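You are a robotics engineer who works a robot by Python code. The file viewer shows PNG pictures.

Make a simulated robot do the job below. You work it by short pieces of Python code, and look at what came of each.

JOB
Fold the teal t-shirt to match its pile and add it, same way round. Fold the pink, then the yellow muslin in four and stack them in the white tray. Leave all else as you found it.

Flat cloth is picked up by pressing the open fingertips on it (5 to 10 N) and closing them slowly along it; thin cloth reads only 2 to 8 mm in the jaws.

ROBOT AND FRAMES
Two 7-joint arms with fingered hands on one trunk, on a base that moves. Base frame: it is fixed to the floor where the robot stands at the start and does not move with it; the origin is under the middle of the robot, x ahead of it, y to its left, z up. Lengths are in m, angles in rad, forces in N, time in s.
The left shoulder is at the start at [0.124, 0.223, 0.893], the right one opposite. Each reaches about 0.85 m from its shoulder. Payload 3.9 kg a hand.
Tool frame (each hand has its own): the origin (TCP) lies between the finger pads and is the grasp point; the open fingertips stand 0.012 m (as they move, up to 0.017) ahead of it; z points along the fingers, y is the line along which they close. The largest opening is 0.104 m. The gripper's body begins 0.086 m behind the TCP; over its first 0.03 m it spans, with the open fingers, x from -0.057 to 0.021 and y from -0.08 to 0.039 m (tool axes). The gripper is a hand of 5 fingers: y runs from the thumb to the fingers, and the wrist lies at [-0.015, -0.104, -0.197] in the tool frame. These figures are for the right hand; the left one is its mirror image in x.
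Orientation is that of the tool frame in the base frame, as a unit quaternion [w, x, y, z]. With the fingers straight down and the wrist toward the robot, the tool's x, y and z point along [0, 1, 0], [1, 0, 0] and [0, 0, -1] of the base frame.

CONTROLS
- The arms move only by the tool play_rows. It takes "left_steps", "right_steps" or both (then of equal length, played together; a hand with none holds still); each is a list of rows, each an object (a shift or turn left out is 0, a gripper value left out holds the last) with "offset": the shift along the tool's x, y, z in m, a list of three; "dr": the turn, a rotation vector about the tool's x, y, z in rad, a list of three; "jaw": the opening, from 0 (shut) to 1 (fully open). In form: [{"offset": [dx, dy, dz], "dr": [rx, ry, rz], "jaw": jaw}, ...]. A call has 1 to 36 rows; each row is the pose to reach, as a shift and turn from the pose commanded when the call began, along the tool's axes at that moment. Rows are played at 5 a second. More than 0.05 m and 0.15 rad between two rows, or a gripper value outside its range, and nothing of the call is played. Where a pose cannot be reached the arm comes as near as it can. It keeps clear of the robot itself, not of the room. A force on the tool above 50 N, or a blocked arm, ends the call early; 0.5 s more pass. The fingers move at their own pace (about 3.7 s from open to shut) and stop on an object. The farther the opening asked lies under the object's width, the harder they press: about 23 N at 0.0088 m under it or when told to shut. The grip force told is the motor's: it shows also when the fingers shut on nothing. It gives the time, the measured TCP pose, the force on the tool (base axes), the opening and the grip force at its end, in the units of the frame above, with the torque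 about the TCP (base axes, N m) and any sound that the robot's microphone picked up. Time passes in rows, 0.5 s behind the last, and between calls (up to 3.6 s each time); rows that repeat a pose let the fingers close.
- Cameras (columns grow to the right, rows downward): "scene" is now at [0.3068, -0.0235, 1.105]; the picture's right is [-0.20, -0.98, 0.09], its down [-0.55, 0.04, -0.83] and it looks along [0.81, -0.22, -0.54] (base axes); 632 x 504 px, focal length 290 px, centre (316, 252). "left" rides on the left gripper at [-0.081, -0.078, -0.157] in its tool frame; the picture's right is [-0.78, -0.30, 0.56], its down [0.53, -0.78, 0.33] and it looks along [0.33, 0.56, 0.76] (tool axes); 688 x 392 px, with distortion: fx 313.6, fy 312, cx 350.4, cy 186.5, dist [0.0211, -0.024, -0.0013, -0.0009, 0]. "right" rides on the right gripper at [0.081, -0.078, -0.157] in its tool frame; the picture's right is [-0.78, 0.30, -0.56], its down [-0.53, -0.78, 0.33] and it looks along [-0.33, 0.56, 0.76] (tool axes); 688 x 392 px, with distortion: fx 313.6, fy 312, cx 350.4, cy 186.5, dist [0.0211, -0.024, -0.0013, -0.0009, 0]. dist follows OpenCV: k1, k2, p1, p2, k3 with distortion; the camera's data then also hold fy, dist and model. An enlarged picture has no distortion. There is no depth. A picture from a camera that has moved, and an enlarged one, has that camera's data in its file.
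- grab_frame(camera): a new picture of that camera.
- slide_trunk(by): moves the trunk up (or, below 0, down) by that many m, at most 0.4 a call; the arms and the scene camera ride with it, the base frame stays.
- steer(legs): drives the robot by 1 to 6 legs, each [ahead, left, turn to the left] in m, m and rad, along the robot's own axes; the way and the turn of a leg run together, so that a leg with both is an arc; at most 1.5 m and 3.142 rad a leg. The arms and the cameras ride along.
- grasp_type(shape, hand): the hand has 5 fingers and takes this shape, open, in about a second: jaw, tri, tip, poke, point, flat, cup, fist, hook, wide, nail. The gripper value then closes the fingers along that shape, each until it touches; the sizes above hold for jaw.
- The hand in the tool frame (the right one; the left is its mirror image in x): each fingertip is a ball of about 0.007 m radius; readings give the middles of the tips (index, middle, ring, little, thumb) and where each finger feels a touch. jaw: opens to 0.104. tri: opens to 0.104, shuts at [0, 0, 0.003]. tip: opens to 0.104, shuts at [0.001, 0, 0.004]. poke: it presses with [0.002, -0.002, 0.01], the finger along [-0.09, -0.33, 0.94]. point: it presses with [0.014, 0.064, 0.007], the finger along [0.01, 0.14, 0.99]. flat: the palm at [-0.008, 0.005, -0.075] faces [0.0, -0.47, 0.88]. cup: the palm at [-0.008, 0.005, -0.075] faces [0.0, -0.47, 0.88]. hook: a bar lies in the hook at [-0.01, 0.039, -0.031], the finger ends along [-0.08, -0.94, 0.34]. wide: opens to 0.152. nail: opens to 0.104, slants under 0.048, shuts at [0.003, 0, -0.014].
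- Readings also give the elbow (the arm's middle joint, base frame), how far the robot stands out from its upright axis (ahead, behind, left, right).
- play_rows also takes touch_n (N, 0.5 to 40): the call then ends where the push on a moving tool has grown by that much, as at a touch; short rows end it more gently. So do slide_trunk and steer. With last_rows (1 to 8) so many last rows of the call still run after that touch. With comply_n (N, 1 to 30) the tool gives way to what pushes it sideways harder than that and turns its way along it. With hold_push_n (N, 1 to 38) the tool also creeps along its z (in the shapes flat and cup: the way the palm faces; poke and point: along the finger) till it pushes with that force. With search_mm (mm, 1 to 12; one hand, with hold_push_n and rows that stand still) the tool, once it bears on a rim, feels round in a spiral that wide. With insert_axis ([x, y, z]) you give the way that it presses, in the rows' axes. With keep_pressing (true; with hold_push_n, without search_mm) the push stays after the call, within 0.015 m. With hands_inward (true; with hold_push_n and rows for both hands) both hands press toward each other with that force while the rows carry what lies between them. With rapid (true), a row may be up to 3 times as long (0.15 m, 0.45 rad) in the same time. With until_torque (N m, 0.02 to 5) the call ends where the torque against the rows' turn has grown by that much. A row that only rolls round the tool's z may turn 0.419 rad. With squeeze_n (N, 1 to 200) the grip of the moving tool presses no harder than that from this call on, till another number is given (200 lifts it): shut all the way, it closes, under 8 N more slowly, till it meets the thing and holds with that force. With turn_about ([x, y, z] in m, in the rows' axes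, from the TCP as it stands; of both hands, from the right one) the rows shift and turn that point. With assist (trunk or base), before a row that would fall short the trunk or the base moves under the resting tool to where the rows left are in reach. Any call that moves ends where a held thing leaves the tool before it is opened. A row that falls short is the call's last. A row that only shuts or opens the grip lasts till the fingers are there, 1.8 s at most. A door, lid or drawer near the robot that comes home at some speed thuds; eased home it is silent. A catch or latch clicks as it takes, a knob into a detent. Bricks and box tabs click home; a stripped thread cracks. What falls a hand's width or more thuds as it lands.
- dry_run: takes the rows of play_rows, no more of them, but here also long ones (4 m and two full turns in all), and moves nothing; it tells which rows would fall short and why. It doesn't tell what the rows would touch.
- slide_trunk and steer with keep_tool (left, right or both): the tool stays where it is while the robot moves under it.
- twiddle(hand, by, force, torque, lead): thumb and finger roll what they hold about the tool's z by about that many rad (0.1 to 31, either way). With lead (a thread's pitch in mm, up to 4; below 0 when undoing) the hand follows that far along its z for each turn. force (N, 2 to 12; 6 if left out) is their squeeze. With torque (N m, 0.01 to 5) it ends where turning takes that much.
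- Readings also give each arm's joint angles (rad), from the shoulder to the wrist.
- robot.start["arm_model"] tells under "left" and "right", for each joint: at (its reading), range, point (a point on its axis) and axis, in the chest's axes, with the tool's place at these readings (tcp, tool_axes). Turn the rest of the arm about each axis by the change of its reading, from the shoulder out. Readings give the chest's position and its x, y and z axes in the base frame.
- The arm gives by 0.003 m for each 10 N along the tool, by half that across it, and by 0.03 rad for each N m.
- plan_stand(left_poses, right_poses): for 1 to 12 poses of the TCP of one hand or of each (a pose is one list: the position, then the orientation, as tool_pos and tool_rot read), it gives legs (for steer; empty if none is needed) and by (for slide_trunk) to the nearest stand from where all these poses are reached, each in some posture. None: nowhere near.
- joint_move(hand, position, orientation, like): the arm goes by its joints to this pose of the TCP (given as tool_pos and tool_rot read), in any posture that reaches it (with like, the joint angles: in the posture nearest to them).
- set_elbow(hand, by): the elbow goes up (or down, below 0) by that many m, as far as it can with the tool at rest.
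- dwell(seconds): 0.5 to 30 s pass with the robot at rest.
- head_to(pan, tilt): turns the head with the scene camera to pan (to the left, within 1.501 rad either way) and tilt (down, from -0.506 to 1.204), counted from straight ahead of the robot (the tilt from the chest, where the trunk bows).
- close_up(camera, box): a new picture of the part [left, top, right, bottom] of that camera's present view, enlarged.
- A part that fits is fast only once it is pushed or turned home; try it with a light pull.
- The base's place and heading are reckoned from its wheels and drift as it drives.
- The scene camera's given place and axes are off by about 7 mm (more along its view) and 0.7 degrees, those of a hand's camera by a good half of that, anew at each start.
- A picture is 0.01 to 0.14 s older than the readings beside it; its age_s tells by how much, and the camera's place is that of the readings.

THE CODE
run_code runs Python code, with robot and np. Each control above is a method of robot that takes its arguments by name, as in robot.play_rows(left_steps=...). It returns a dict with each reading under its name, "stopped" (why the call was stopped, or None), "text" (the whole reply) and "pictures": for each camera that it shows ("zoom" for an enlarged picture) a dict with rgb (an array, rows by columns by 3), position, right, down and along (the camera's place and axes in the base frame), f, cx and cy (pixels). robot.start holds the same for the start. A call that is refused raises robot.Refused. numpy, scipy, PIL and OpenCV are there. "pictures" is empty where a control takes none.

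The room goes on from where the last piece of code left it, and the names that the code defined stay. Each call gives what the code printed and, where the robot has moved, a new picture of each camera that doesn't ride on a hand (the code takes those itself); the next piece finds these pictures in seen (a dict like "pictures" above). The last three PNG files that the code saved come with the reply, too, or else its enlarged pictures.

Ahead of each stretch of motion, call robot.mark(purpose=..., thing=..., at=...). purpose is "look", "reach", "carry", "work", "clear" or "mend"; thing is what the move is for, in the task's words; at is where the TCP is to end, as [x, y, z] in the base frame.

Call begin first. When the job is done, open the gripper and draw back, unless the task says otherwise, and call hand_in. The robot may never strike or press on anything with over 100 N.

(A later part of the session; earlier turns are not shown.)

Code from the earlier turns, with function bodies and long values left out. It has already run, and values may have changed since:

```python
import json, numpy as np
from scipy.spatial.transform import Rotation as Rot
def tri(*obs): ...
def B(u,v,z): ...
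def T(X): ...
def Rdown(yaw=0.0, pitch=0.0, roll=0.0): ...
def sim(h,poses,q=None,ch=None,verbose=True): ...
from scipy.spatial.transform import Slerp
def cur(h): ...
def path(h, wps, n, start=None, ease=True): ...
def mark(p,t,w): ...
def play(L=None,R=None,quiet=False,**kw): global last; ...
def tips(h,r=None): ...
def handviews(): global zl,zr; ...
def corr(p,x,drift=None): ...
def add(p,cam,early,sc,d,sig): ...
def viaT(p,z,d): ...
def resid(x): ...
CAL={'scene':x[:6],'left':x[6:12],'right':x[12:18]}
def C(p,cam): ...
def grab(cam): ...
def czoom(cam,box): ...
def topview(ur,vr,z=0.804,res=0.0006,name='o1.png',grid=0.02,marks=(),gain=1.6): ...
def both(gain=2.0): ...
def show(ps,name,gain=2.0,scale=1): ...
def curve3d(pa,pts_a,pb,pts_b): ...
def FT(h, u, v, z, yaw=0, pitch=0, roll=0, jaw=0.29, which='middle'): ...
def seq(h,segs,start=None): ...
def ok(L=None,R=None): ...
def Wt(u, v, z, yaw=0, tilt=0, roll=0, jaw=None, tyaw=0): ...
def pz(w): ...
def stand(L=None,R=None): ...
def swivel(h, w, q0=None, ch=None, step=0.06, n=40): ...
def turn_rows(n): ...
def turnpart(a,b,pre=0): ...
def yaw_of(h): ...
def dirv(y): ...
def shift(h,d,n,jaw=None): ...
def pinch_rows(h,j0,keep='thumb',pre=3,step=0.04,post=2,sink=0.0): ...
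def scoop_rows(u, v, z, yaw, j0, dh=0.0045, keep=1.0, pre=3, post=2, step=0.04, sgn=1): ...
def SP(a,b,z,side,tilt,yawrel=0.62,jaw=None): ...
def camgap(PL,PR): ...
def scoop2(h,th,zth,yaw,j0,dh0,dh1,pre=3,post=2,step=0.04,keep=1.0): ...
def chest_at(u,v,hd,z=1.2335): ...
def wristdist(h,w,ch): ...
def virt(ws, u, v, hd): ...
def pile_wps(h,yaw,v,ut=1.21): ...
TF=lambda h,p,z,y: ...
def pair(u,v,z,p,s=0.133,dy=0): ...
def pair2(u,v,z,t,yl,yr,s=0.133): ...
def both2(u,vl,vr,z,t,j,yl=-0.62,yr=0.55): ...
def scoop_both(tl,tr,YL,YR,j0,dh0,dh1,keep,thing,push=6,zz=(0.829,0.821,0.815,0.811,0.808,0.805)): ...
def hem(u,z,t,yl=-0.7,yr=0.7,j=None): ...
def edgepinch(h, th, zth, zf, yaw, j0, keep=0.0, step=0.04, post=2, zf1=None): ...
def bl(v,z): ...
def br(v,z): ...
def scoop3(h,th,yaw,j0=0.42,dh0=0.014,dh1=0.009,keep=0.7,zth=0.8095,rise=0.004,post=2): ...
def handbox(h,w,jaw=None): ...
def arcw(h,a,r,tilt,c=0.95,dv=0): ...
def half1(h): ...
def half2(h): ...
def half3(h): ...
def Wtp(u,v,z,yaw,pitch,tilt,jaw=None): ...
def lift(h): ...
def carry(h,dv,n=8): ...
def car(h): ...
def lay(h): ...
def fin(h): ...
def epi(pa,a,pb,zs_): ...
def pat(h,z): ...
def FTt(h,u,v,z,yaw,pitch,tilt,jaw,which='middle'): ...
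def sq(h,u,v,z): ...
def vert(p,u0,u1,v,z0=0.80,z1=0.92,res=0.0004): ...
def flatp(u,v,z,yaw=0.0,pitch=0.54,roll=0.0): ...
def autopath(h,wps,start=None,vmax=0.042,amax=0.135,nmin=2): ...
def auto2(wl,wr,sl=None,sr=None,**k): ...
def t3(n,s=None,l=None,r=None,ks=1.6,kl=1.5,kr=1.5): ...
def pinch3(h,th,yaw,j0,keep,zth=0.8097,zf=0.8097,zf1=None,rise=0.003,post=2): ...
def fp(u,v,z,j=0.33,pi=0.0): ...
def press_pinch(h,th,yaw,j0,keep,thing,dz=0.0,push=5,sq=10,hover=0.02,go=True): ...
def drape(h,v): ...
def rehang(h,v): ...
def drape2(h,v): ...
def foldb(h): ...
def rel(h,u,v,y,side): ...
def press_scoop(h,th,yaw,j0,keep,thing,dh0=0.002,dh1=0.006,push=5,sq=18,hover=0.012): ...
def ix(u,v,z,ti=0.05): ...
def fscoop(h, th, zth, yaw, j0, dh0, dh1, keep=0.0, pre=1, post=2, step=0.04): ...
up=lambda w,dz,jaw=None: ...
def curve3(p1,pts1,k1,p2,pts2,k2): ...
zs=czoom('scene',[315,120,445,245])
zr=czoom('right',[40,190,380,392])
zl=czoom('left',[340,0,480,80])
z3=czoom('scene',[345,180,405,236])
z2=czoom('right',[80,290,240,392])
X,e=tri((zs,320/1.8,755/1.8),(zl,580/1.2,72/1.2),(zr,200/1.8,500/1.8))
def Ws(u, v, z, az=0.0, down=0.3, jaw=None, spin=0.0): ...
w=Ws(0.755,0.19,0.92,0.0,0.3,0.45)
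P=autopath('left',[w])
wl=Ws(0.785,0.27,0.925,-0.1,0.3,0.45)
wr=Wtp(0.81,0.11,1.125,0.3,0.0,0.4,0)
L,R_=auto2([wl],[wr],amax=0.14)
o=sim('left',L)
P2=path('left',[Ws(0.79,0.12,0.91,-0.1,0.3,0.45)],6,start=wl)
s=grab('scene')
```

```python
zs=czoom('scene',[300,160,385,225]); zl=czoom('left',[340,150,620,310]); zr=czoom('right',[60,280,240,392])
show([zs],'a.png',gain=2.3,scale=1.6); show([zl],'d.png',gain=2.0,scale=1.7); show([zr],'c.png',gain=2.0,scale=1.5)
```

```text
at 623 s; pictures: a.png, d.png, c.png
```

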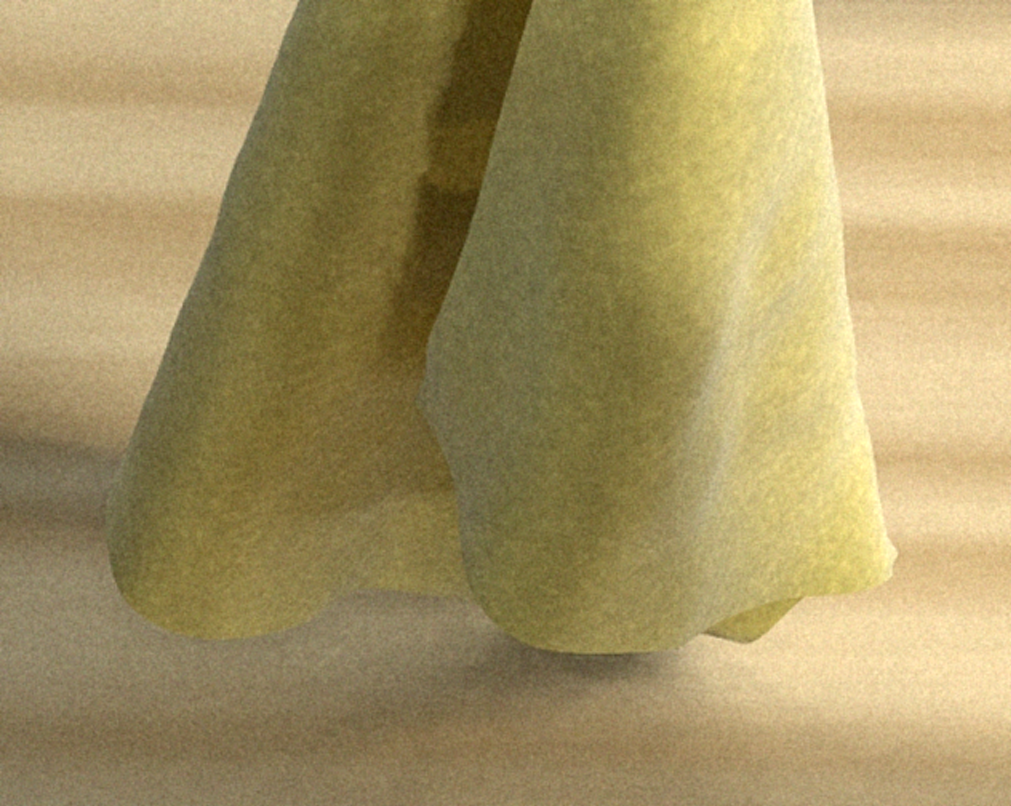

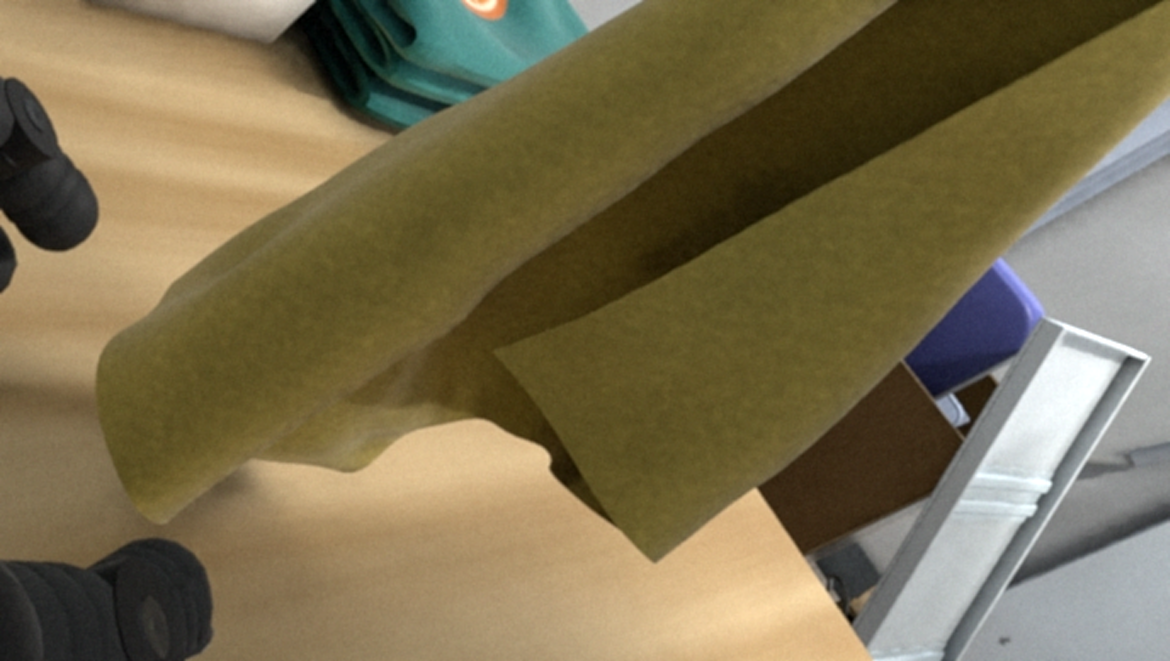

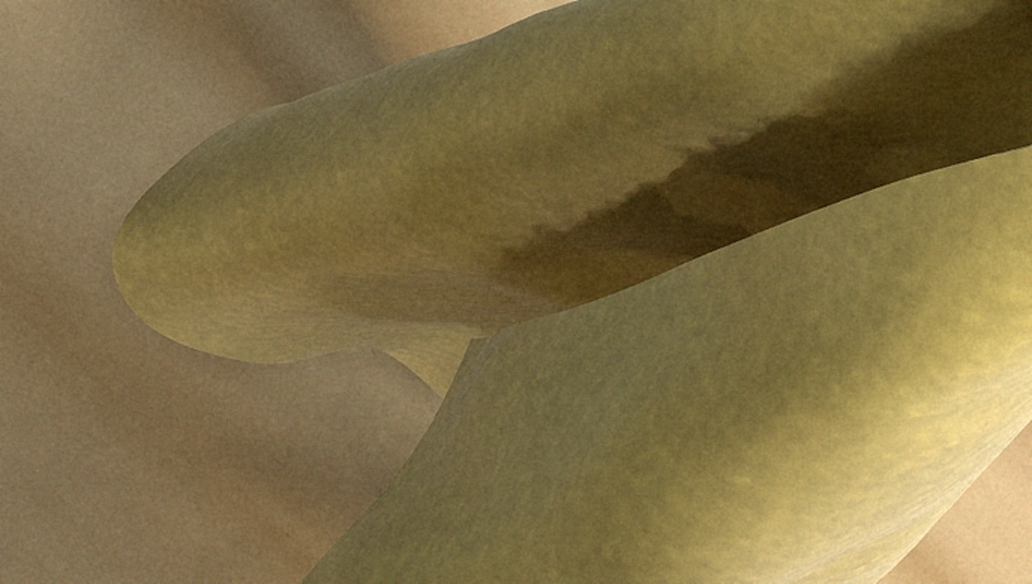

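```python
C=t3('C',s=(420,400),l=(495,351),r=(472,339),ks=1.6,kl=1.7,kr=1.5); print(np.linalg.norm(B(*C)-cur('right')[0]))
print('lower edge'); curve3(zl,[(520,385),(548,420),(585,475),(620,525),(655,561)],1.7,zs,[(420,400),(445,460),(460,520),(470,590),(510,635),(600,653),(690,640),(740,610),(810,596),(890,580)],1.6)
print('upper edge'); curve3(zl,[(560,325),(640,287),(720,243),(850,172)],1.7,zs,[(420,400),(427,345),(455,270),(490,150),(530,0)],1.6)
print('lobe'); curve3(zs,[(107,530),(130,605),(210,638),(300,620)],1.6,zl,[(170,290),(105,350),(98,400),(120,480),(160,522),(250,460),(350,470)],1.7)
print(T(zl['position']),T(zs['position']))
```

```text
C [0.7856 0.1382 0.9219] [0.0023, 0.001, 0.0015]
0.20702491492480368
lower edge
(520, 385) [443. 456.] [0.7775 0.1343 0.92  ] 0.0002
(548, 420) [454. 498.] [0.7684 0.1327 0.9203] 0.0
(585, 475) [761. 606.] [0.7625 0.0751 0.8943] 0.0
(620, 525) [650. 646.] [0.7466 0.098  0.9056] 0.0
(655, 561) [510. 635.] [0.7367 0.1252 0.9214] 0.0017
upper edge
(560, 325) [423. 376.] [0.7822 0.1387 0.9368] 0.0001
(640, 287) [436. 322.] [0.7797 0.1378 0.9548] 0.0001
(720, 243) [458. 259.] [0.7789 0.1353 0.9717] 0.0001
(850, 172) [487. 159.] [0.7774 0.1326 0.9974] 0.0
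lobe
(107, 530) [105. 425.] [0.8059 0.1951 0.8591] 0.0001
(130, 605) [132. 492.] [0.7915 0.1908 0.8543] 0.0001
(210, 638) [146. 507.] [0.7917 0.1749 0.8422] 0.0
(300, 620) [211. 487.] [0.7918 0.1571 0.8481] 0.0
[0.7214 0.4022 1.0446] [0.4055 0.1855 1.4197]
at 623 s; pictures: none, as the robot has not moved
```

```python
def WsF(u,v,z,az,down,jaw,which='fing'):
    R=Ws(0,0,0,az,down)[1]; t={'fing':[0.0,0.007+0.052*jaw,0.004],'thumb':[0,-0.008-0.052*jaw,0.003]}[which]
    return (B(u,v,z)-R@np.array(t),R,jaw)
ws=[WsF(0.778,0.215,0.942,-0.1,0.25,0.45),WsF(0.776,0.172,0.944,-0.1,0.2,0.45),WsF(0.790,0.155,0.944,-0.1,0.2,0.45),WsF(0.803,0.152,0.944,-0.1,0.2,0.45)]
P=autopath('left',ws,vmax=0.022); print(len(P),ok(P,None),camgap(P[-1:],[cur('right')+(0,)])); sim('left',P)
mark('reach','yellow muslin',ws[-1]); r=play(P,None); print(T(tips('left')))
zs=czoom('scene',[285,155,385,230]); zl=czoom('left',[260,130,540,350]); zr=czoom('right',[40,240,260,392])
show([zs],'a.png',gain=2.3,scale=1.6); show([zl],'d.png',gain=2.0,scale=1.7); show([zr],'c.png',gain=2.0,scale=1.5)
```

```text
10 True [[0.235]
 [0.191]]
left maxerr 0.0003 elbow max v 0.519 min z 0.913 wrist max v 0.468 end elbow [0.405 0.455 0.914] q [ 0.09  0.15 -0.28  1.78  1.25 -0.8   0.4 ]
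t=626.6 stopped=None
 left uvz=[0.7729 0.1589 0.9446] gap=0.0452 grip=0.1 F=[-0.4  0.4  0.3] elbow=[0.41  0.476 0.919]
 right uvz=[0.8094 0.1095 1.1255] gap=0.0000 grip=11.8 F=[ 0.  -0.2 -0.5] elbow=[ 0.621 -0.223  1.178]
 base uv=[0.3473 0.1867] hd=-0.008 out=[0.5, 0.33, 0.35, 0.48] chest=[0.3189 0.1864 1.2358]
  left joints allow a turn about the tool's z of: [2.967, -2.793]
  stops so far: 1
[[0.8033 0.1506 0.9487]
 [0.8037 0.155  0.9333]
 [0.8041 0.1597 0.9179]
 [0.8079 0.1767 0.9049]
 [0.7416 0.1585 0.9439]]
Traceback (most recent call last):
  File "code251", line 7, in <module>
    zs=czoom('scene',[285,155,385,230]); zl=czoom('left',[260,130,540,350]); zr=czoom('right',[40,240,260,392])
  File "code19", line 38, in czoom
    def czoom(cam,box): return C(zoom(cam,box),cam)
                               ~^^^^^^^^^^^^^^^^^^^
TypeError: 'numpy.ndarray' object is not callable
at 627 s; pictures: scene, 1185_zoom.png
```

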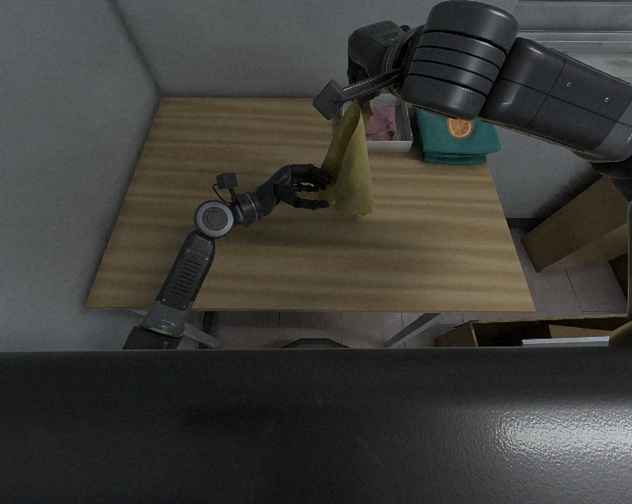

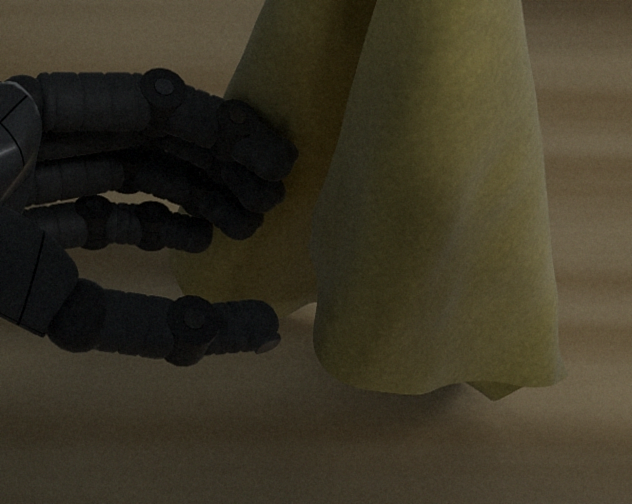

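```python
def C(p,cam): return corr(p,CAL[cam])
zs=czoom('scene',[285,155,385,230]); zl=czoom('left',[260,130,540,350]); zr=czoom('right',[40,240,260,392])
show([zs],'a.png',gain=2.3,scale=1.6); show([zl],'d.png',gain=2.0,scale=1.7); show([zr],'c.png',gain=2.0,scale=1.5)
```

```text
at 627 s; pictures: a.png, d.png, c.png
```

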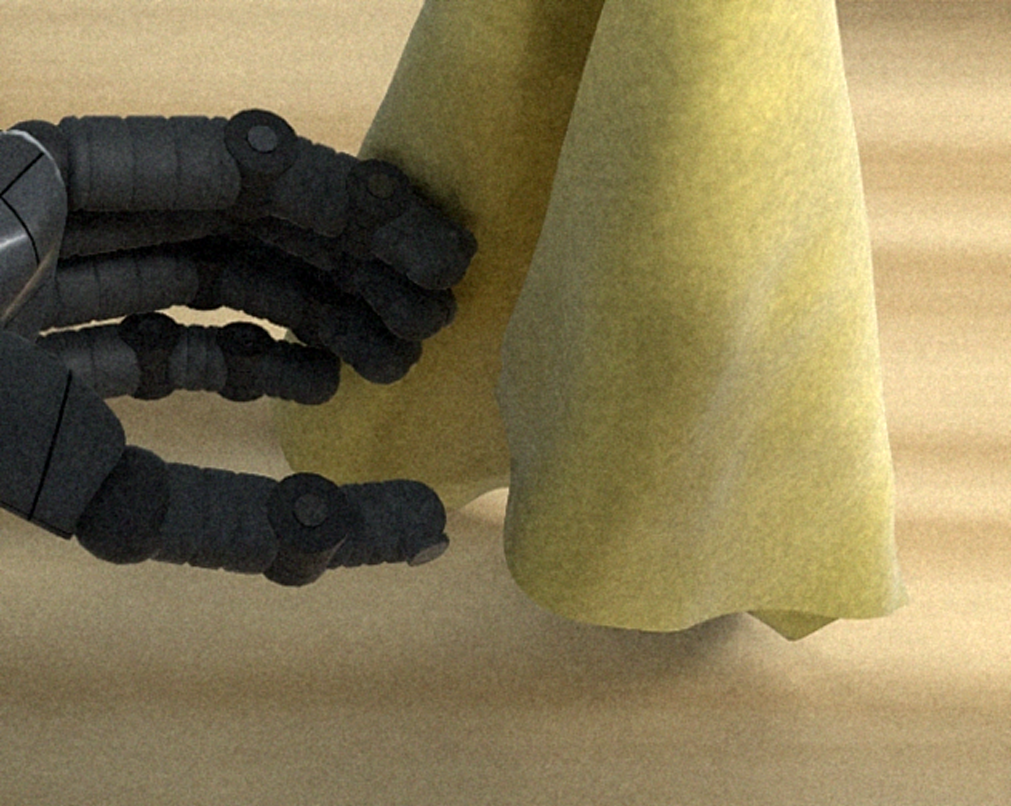

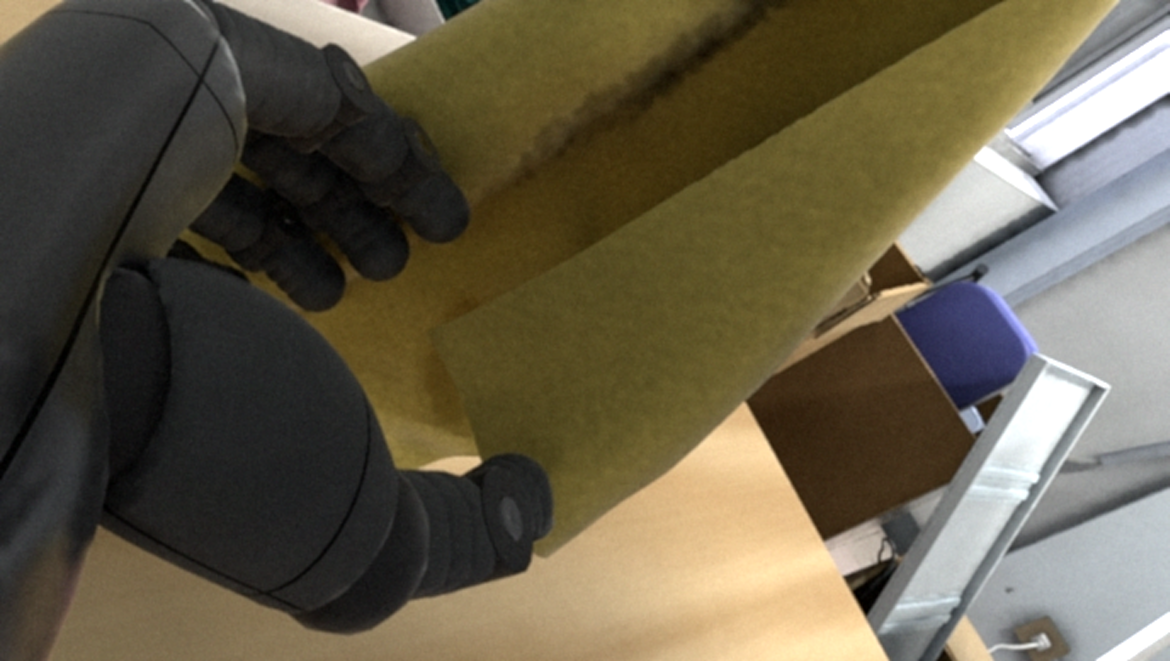

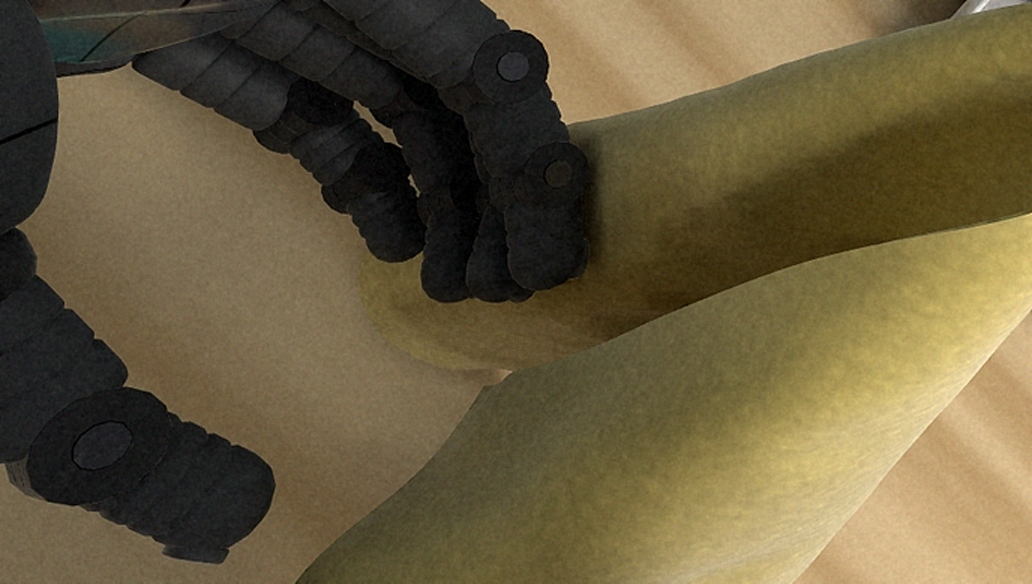

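```python
Cc=t3('C',s=(497,390),l=(432,331),r=(485,387),ks=1.6,kl=1.7,kr=1.5)
curve3(zl,[(520,287),(600,242)],1.7,zs,[(497,390),(503,340),(530,270),(570,130),(605,0)],1.6)
az=-0.42; d=np.array([np.cos(az),np.sin(az)])
ws=[WsF(0.802,0.135,0.944,-0.25,0.2,0.42),WsF(0.798,0.120,0.944,az,0.2,0.38)]
P=autopath('left',ws,vmax=0.015,amax=0.08); print(len(P),ok(P,None),camgap(P[-1:],[cur('right')+(0,)])); sim('left',P)
mark('reach','yellow muslin',ws[-1]); r=play(P,None); print(T(tips('left')))
zs=czoom('scene',[285,155,385,230]); zl=czoom('left',[260,130,540,350]); zr=czoom('right',[40,240,260,392])
show([zs],'a.png',gain=2.3,scale=1.6); show([zl],'d.png',gain=2.0,scale=1.7); show([zr],'c.png',gain=2.0,scale=1.5)
```

```text
C [0.7843 0.1405 0.9266] [0.0021, 0.0012, 0.0011]
(520, 287) [503. 343.] [0.7789 0.1412 0.9521] 0.0001
(600, 242) [525. 282.] [0.7775 0.1381 0.9721] 0.0001
6 True [[0.248]
 [0.186]]
left maxerr 0.0003 elbow max v 0.476 min z 0.919 wrist max v 0.364 end elbow [0.48  0.469 0.936] q [ 0.34  0.21 -0.41  1.52  1.57 -0.99  0.2 ]
t=628.5 stopped=None
 left uvz=[0.7767 0.1349 0.945 ] gap=0.0392 grip=0.0 F=[-0.4  0.3  0.1] elbow=[0.48  0.468 0.936]
 right uvz=[0.8099 0.1095 1.1253] gap=0.0000 grip=12.4 F=[-0.1 -0.1 -0.2] elbow=[ 0.62  -0.222  1.178]
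 base uv=[0.3473 0.1867] hd=-0.008 out=[0.5, 0.33, 0.35, 0.48] chest=[0.3196 0.1863 1.2359]
  left joints allow a turn about the tool's z of: [1.571, -2.618]
  stops so far: 1
[[0.7998 0.1191 0.9507]
 [0.8007 0.1223 0.9329]
 [0.8037 0.1272 0.918 ]
 [0.8109 0.1408 0.9057]
 [0.7503 0.1436 0.944 ]]
at 629 s; pictures: scene, a.png, d.png, c.png
```

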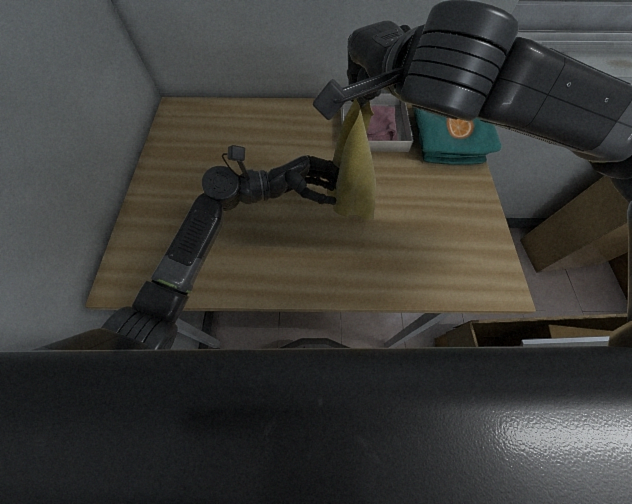

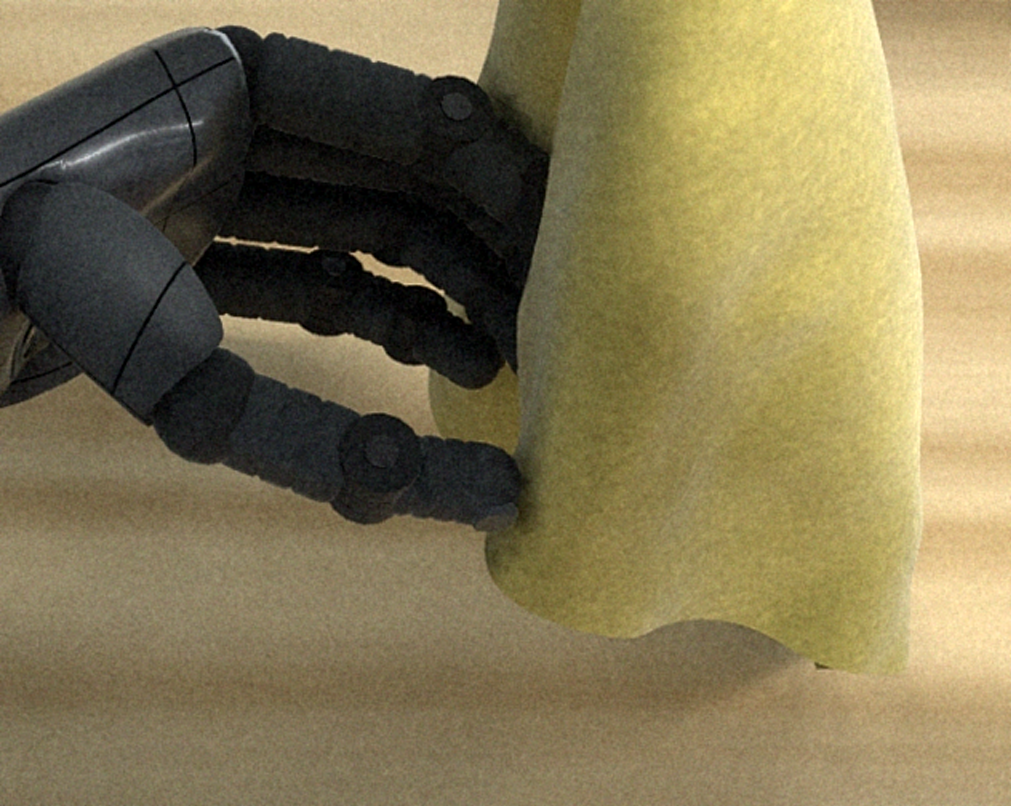

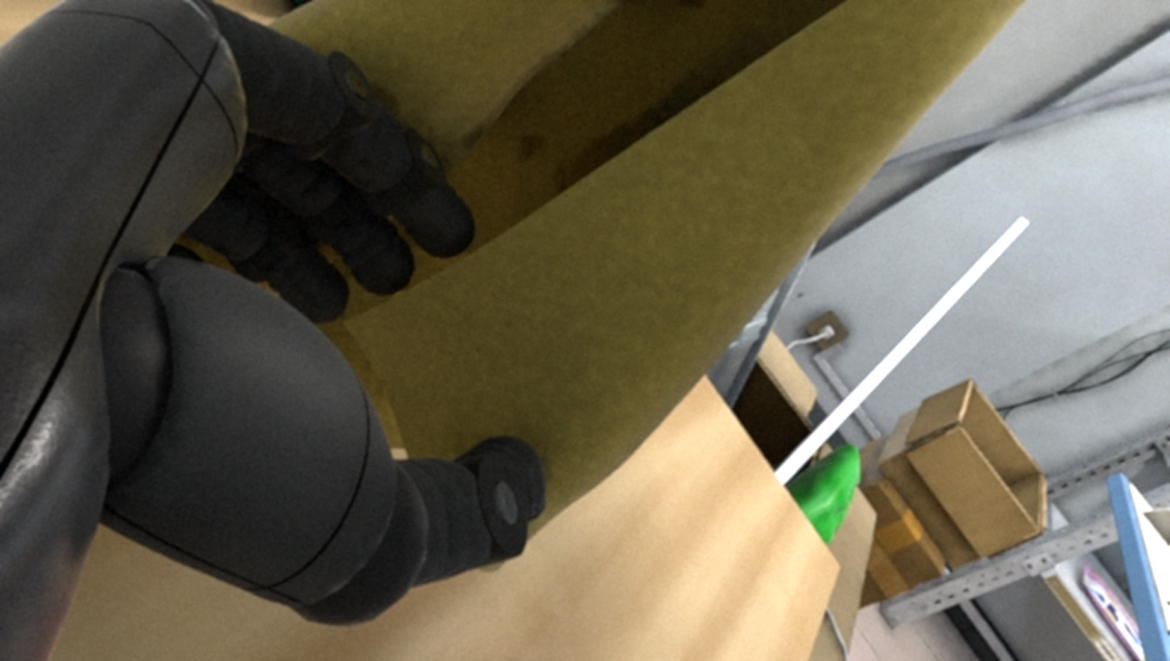

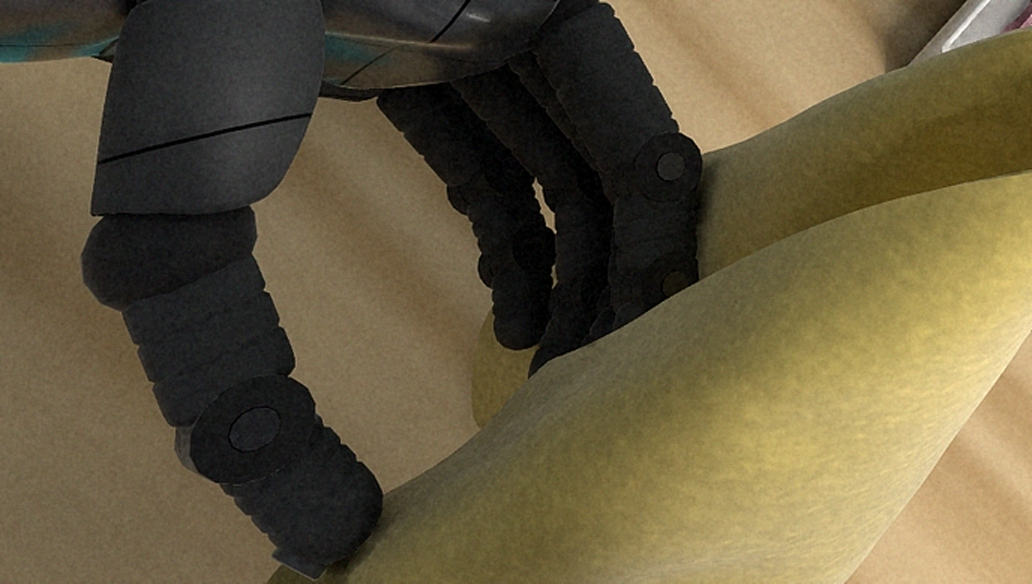

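```python
js=[0.33,0.28,0.23,0.18,0.13,0.08,0,0,0,0]
S=[]
for i,j in enumerate(js):
    f=min(1,(i+1)/6); w=WsF(0.7503+0.007*f,0.1436-0.004*f,0.9455,az,0.2,max(j,0.04),which='thumb'); S.append((w[0],w[1],j))
mark('work','yellow muslin',S[-1]); r=play(S,None,squeeze_n=12); print(T(tips('left')))
zs=czoom('scene',[285,155,385,230]); zl=czoom('left',[260,130,540,350]); zr=czoom('right',[40,240,260,392])
show([zs],'a.png',gain=2.3,scale=1.6); show([zl],'d.png',gain=2.0,scale=1.7); show([zr],'c.png',gain=2.0,scale=1.5)
```

```text
t=631.5 stopped=None
 left uvz=[0.767  0.1382 0.9459] gap=0.0096 grip=11.8 F=[-0.3  0.1  0.4] elbow=[0.472 0.474 0.935]
 right uvz=[0.8097 0.1095 1.1253] gap=0.0000 grip=12.1 F=[-0.2 -0.3 -0.6] elbow=[ 0.621 -0.223  1.178]
 base uv=[0.3473 0.1867] hd=-0.008 out=[0.5, 0.33, 0.36, 0.48] chest=[0.3193 0.1864 1.2359]
  left_mean force: [-0.32, 0.21, 0.46]
  right_mean force: [-0.14, -0.07, -0.52]
  left joints allow a turn about the tool's z of: [1.571, -2.793]
  stops so far: 1
[[0.7747 0.1302 0.9517]
 [0.7753 0.1348 0.9352]
 [0.7762 0.1384 0.9197]
 [0.7847 0.1531 0.9064]
 [0.7652 0.1399 0.9471]]
at 632 s; pictures: scene, a.png, d.png, c.png
```

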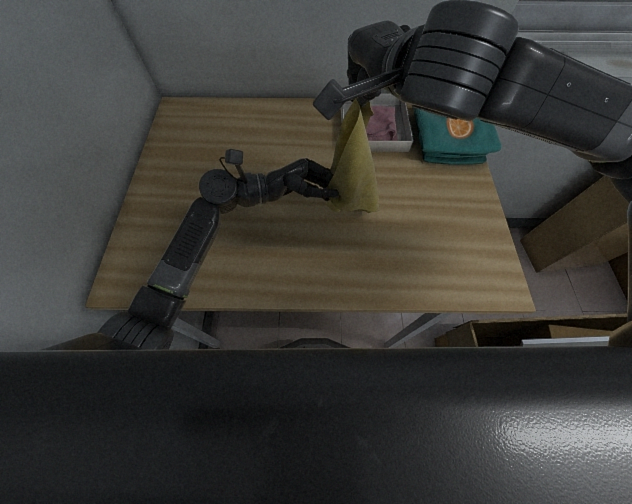

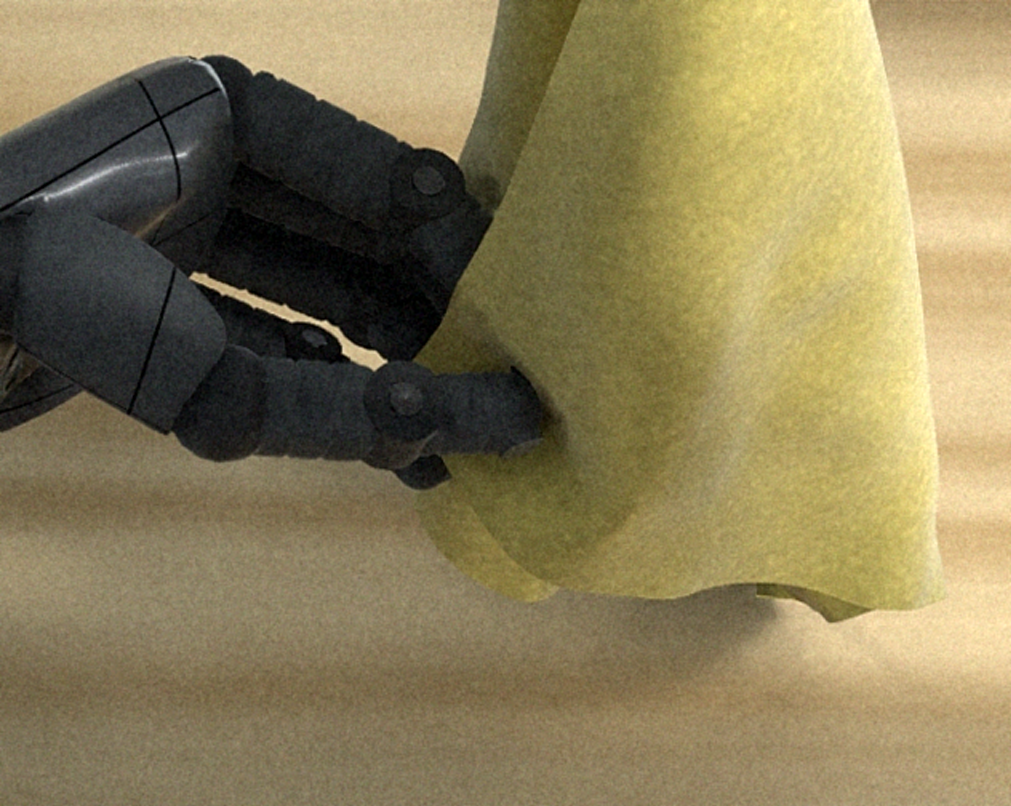

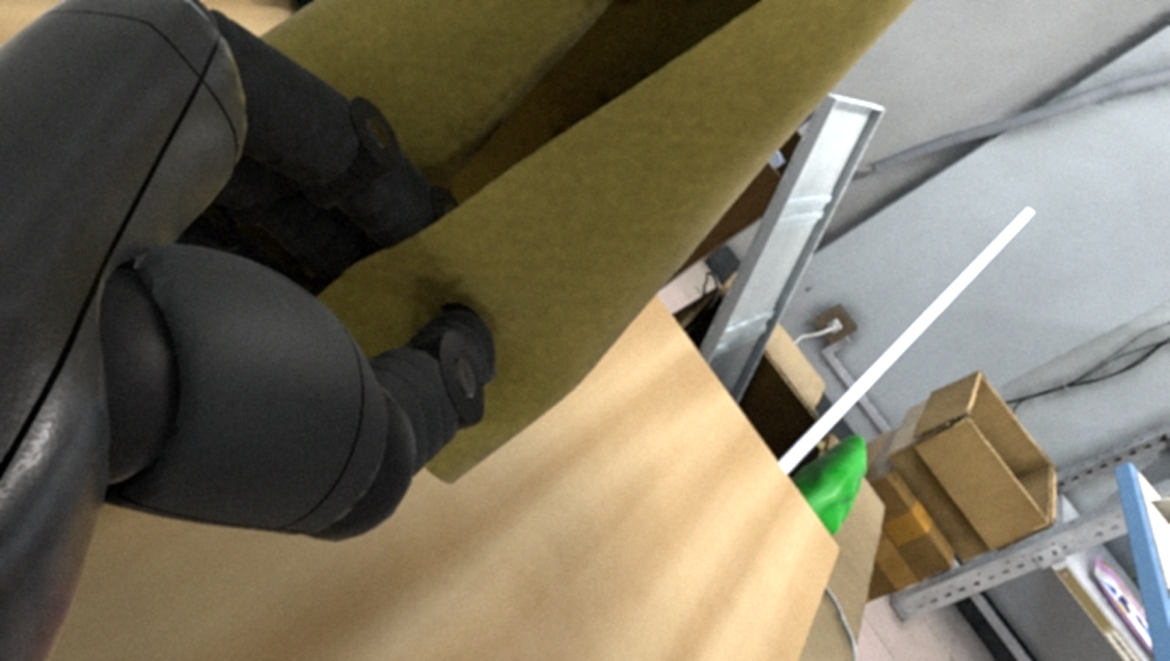

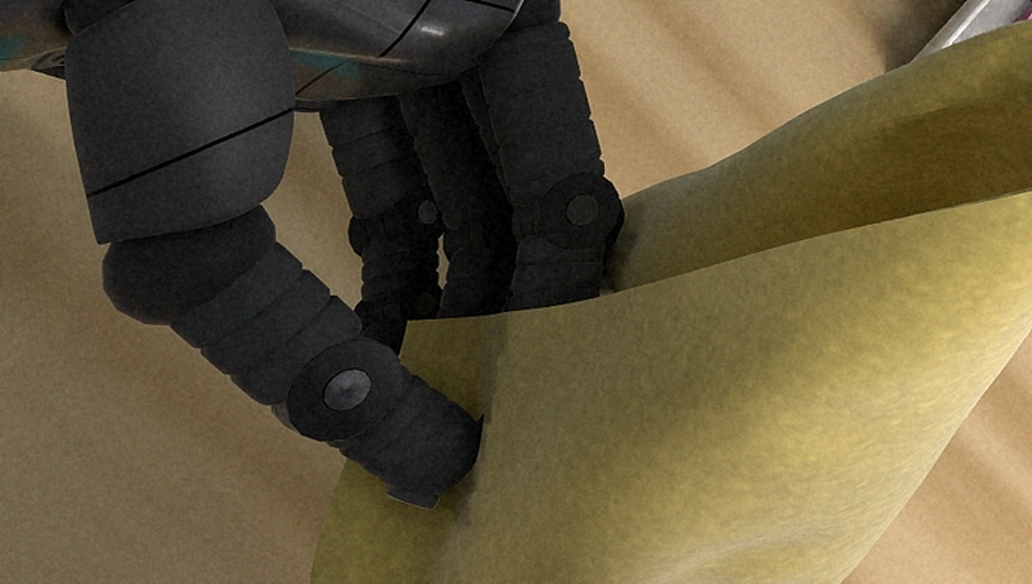

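```python
pl,Rl=cur('left'); pr,Rr=cur('right'); tl,tr=T(pl),T(pr)
wrE=Wtp(0.78,0.090,1.085,0.4,0.0,0.3,0); wlE=Wtp(0.78,0.268,1.085,-0.4,0.0,0.3,0)
n=18; L=[];R_=[]; rel0=tl-tr; th0=np.arctan2(rel0[1],-rel0[2]); r0=np.hypot(rel0[1],rel0[2])
sl=Slerp([0,1],Rot.from_matrix([Rl,wlE[1]])); sr=Slerp([0,1],Rot.from_matrix([Rr,wrE[1]]))
for i in range(1,n+1):
    t=i/n; t=t-0.5*np.sin(2*np.pi*t)/(2*np.pi)
    a=tr+(T(wrE[0])-tr)*t; an=th0+(np.pi/2-th0)*t; rr=r0+(0.178-r0)*t-0.01*np.sin(np.pi*t)
    b=a+np.array([rel0[0]*(1-t),rr*np.sin(an),-rr*np.cos(an)])
    L.append((B(*b),sl(t).as_matrix(),0)); R_.append((B(*a),sr(t).as_matrix(),0))
print(ok(L,R_),camgap(L,R_)); o=sim('left',L); sim('right',R_); print(np.array([x[1] for x in o])[::3])
```

```text
True [[0.24  0.235 0.229 0.221 0.212 0.201 0.189 0.176 0.162 0.149 0.137 0.126 0.117 0.109 0.102 0.096 0.092 0.087]
 [0.185 0.184 0.182 0.181 0.178 0.176 0.174 0.172 0.171 0.171 0.171 0.172 0.173 0.174 0.175 0.176 0.177 0.178]]
left maxerr 0.0003 elbow max v 0.575 min z 0.936 wrist max v 0.396 end elbow [0.593 0.556 1.058] q [ 0.88  0.51 -0.75  2.31  0.49 -1.72  0.66]
right maxerr 0.0000 elbow max v -0.224 min z 1.167 wrist max v 0.064 end elbow [ 0.591 -0.253  1.167] q [ 1.26  0.77 -1.18  2.32  0.67 -1.44  0.98]
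[[0.4731 0.4809 0.936 ]
 [0.476  0.5097 0.9455]
 [0.4862 0.547  0.9657]
 [0.5118 0.5718 0.9943]
 [0.5491 0.5732 1.0237]
 [0.5793 0.5627 1.0465]]
at 633 s; pictures: scene
```

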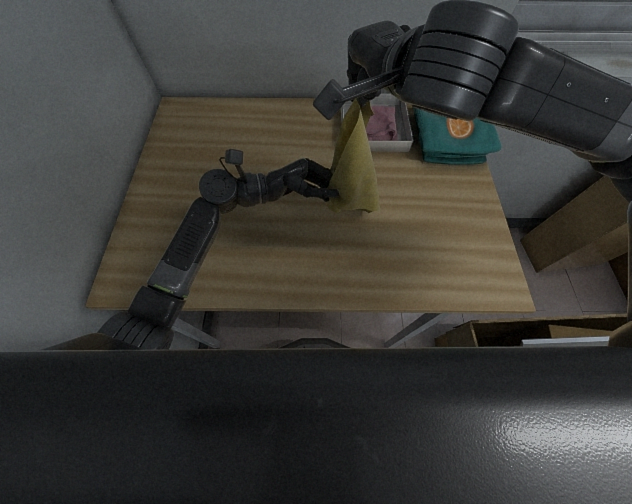

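```python
mark('work','yellow muslin',wlE); r=play(L,R_)
both(1.8); s=grab('scene'); show([s],'s.png',gain=1.6,scale=2)
```

```text
t=637.1 stopped=None
 left uvz=[0.7804 0.268  1.0848] gap=0.0042 grip=12.0 F=[-0.4  0.2  0.2] elbow=[0.593 0.554 1.057]
 right uvz=[0.7808 0.0896 1.0852] gap=0.0000 grip=11.8 F=[-0.3 -0.2 -0.2] elbow=[ 0.592 -0.254  1.165]
 base uv=[0.3473 0.1867] hd=-0.008 out=[0.48, 0.33, 0.44, 0.51] chest=[0.3195 0.1862 1.2359]
  left joints allow a turn about the tool's z of: [4.014, -0.524]
  right joints allow a turn about the tool's z of: [1.745, -4.014]
  stops so far: 1
at 638 s; pictures: scene, b.png, s.png
```

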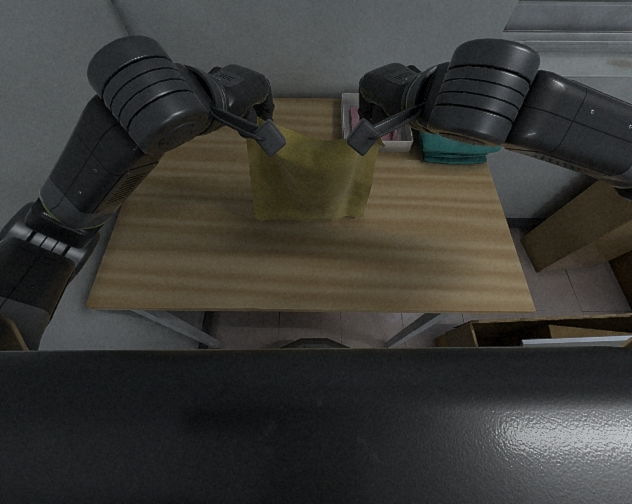

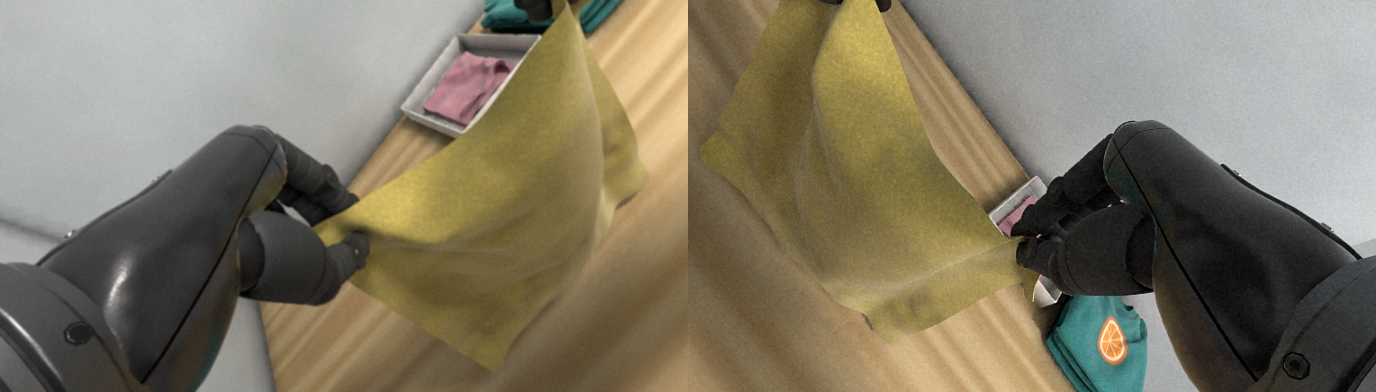

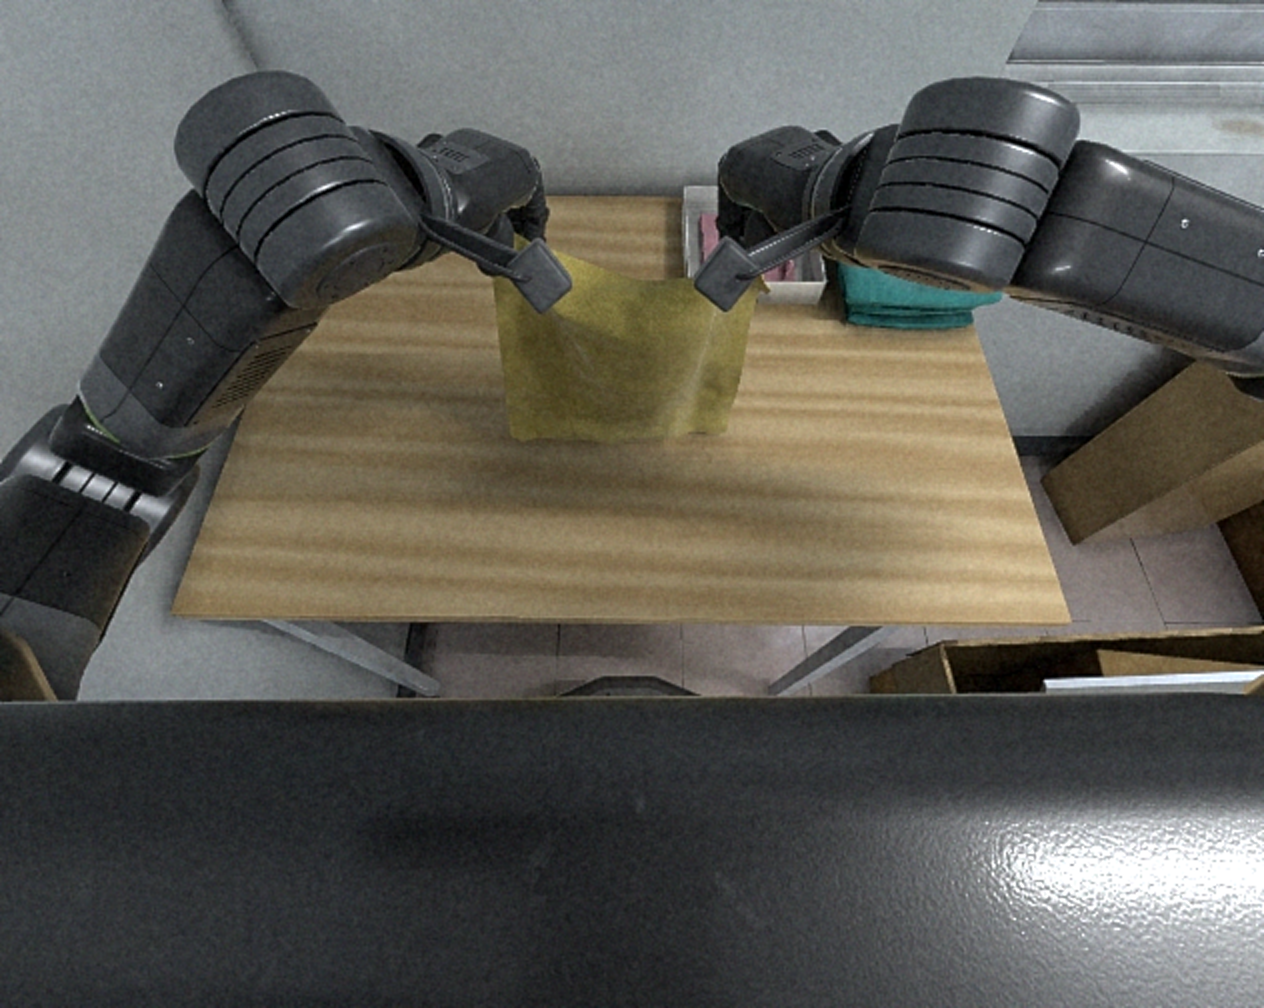

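```python
zs=czoom('scene',[235,115,400,235]); zl=czoom('left',[290,0,688,392]); zr=czoom('right',[0,0,400,392])
show([zs],'a.png',gain=2.3,scale=1.8); show([zl],'d.png',gain=1.8,scale=2.0); show([zr],'c.png',gain=2.0,scale=2.0)
```

```text
at 638 s; pictures: a.png, d.png, c.png
```

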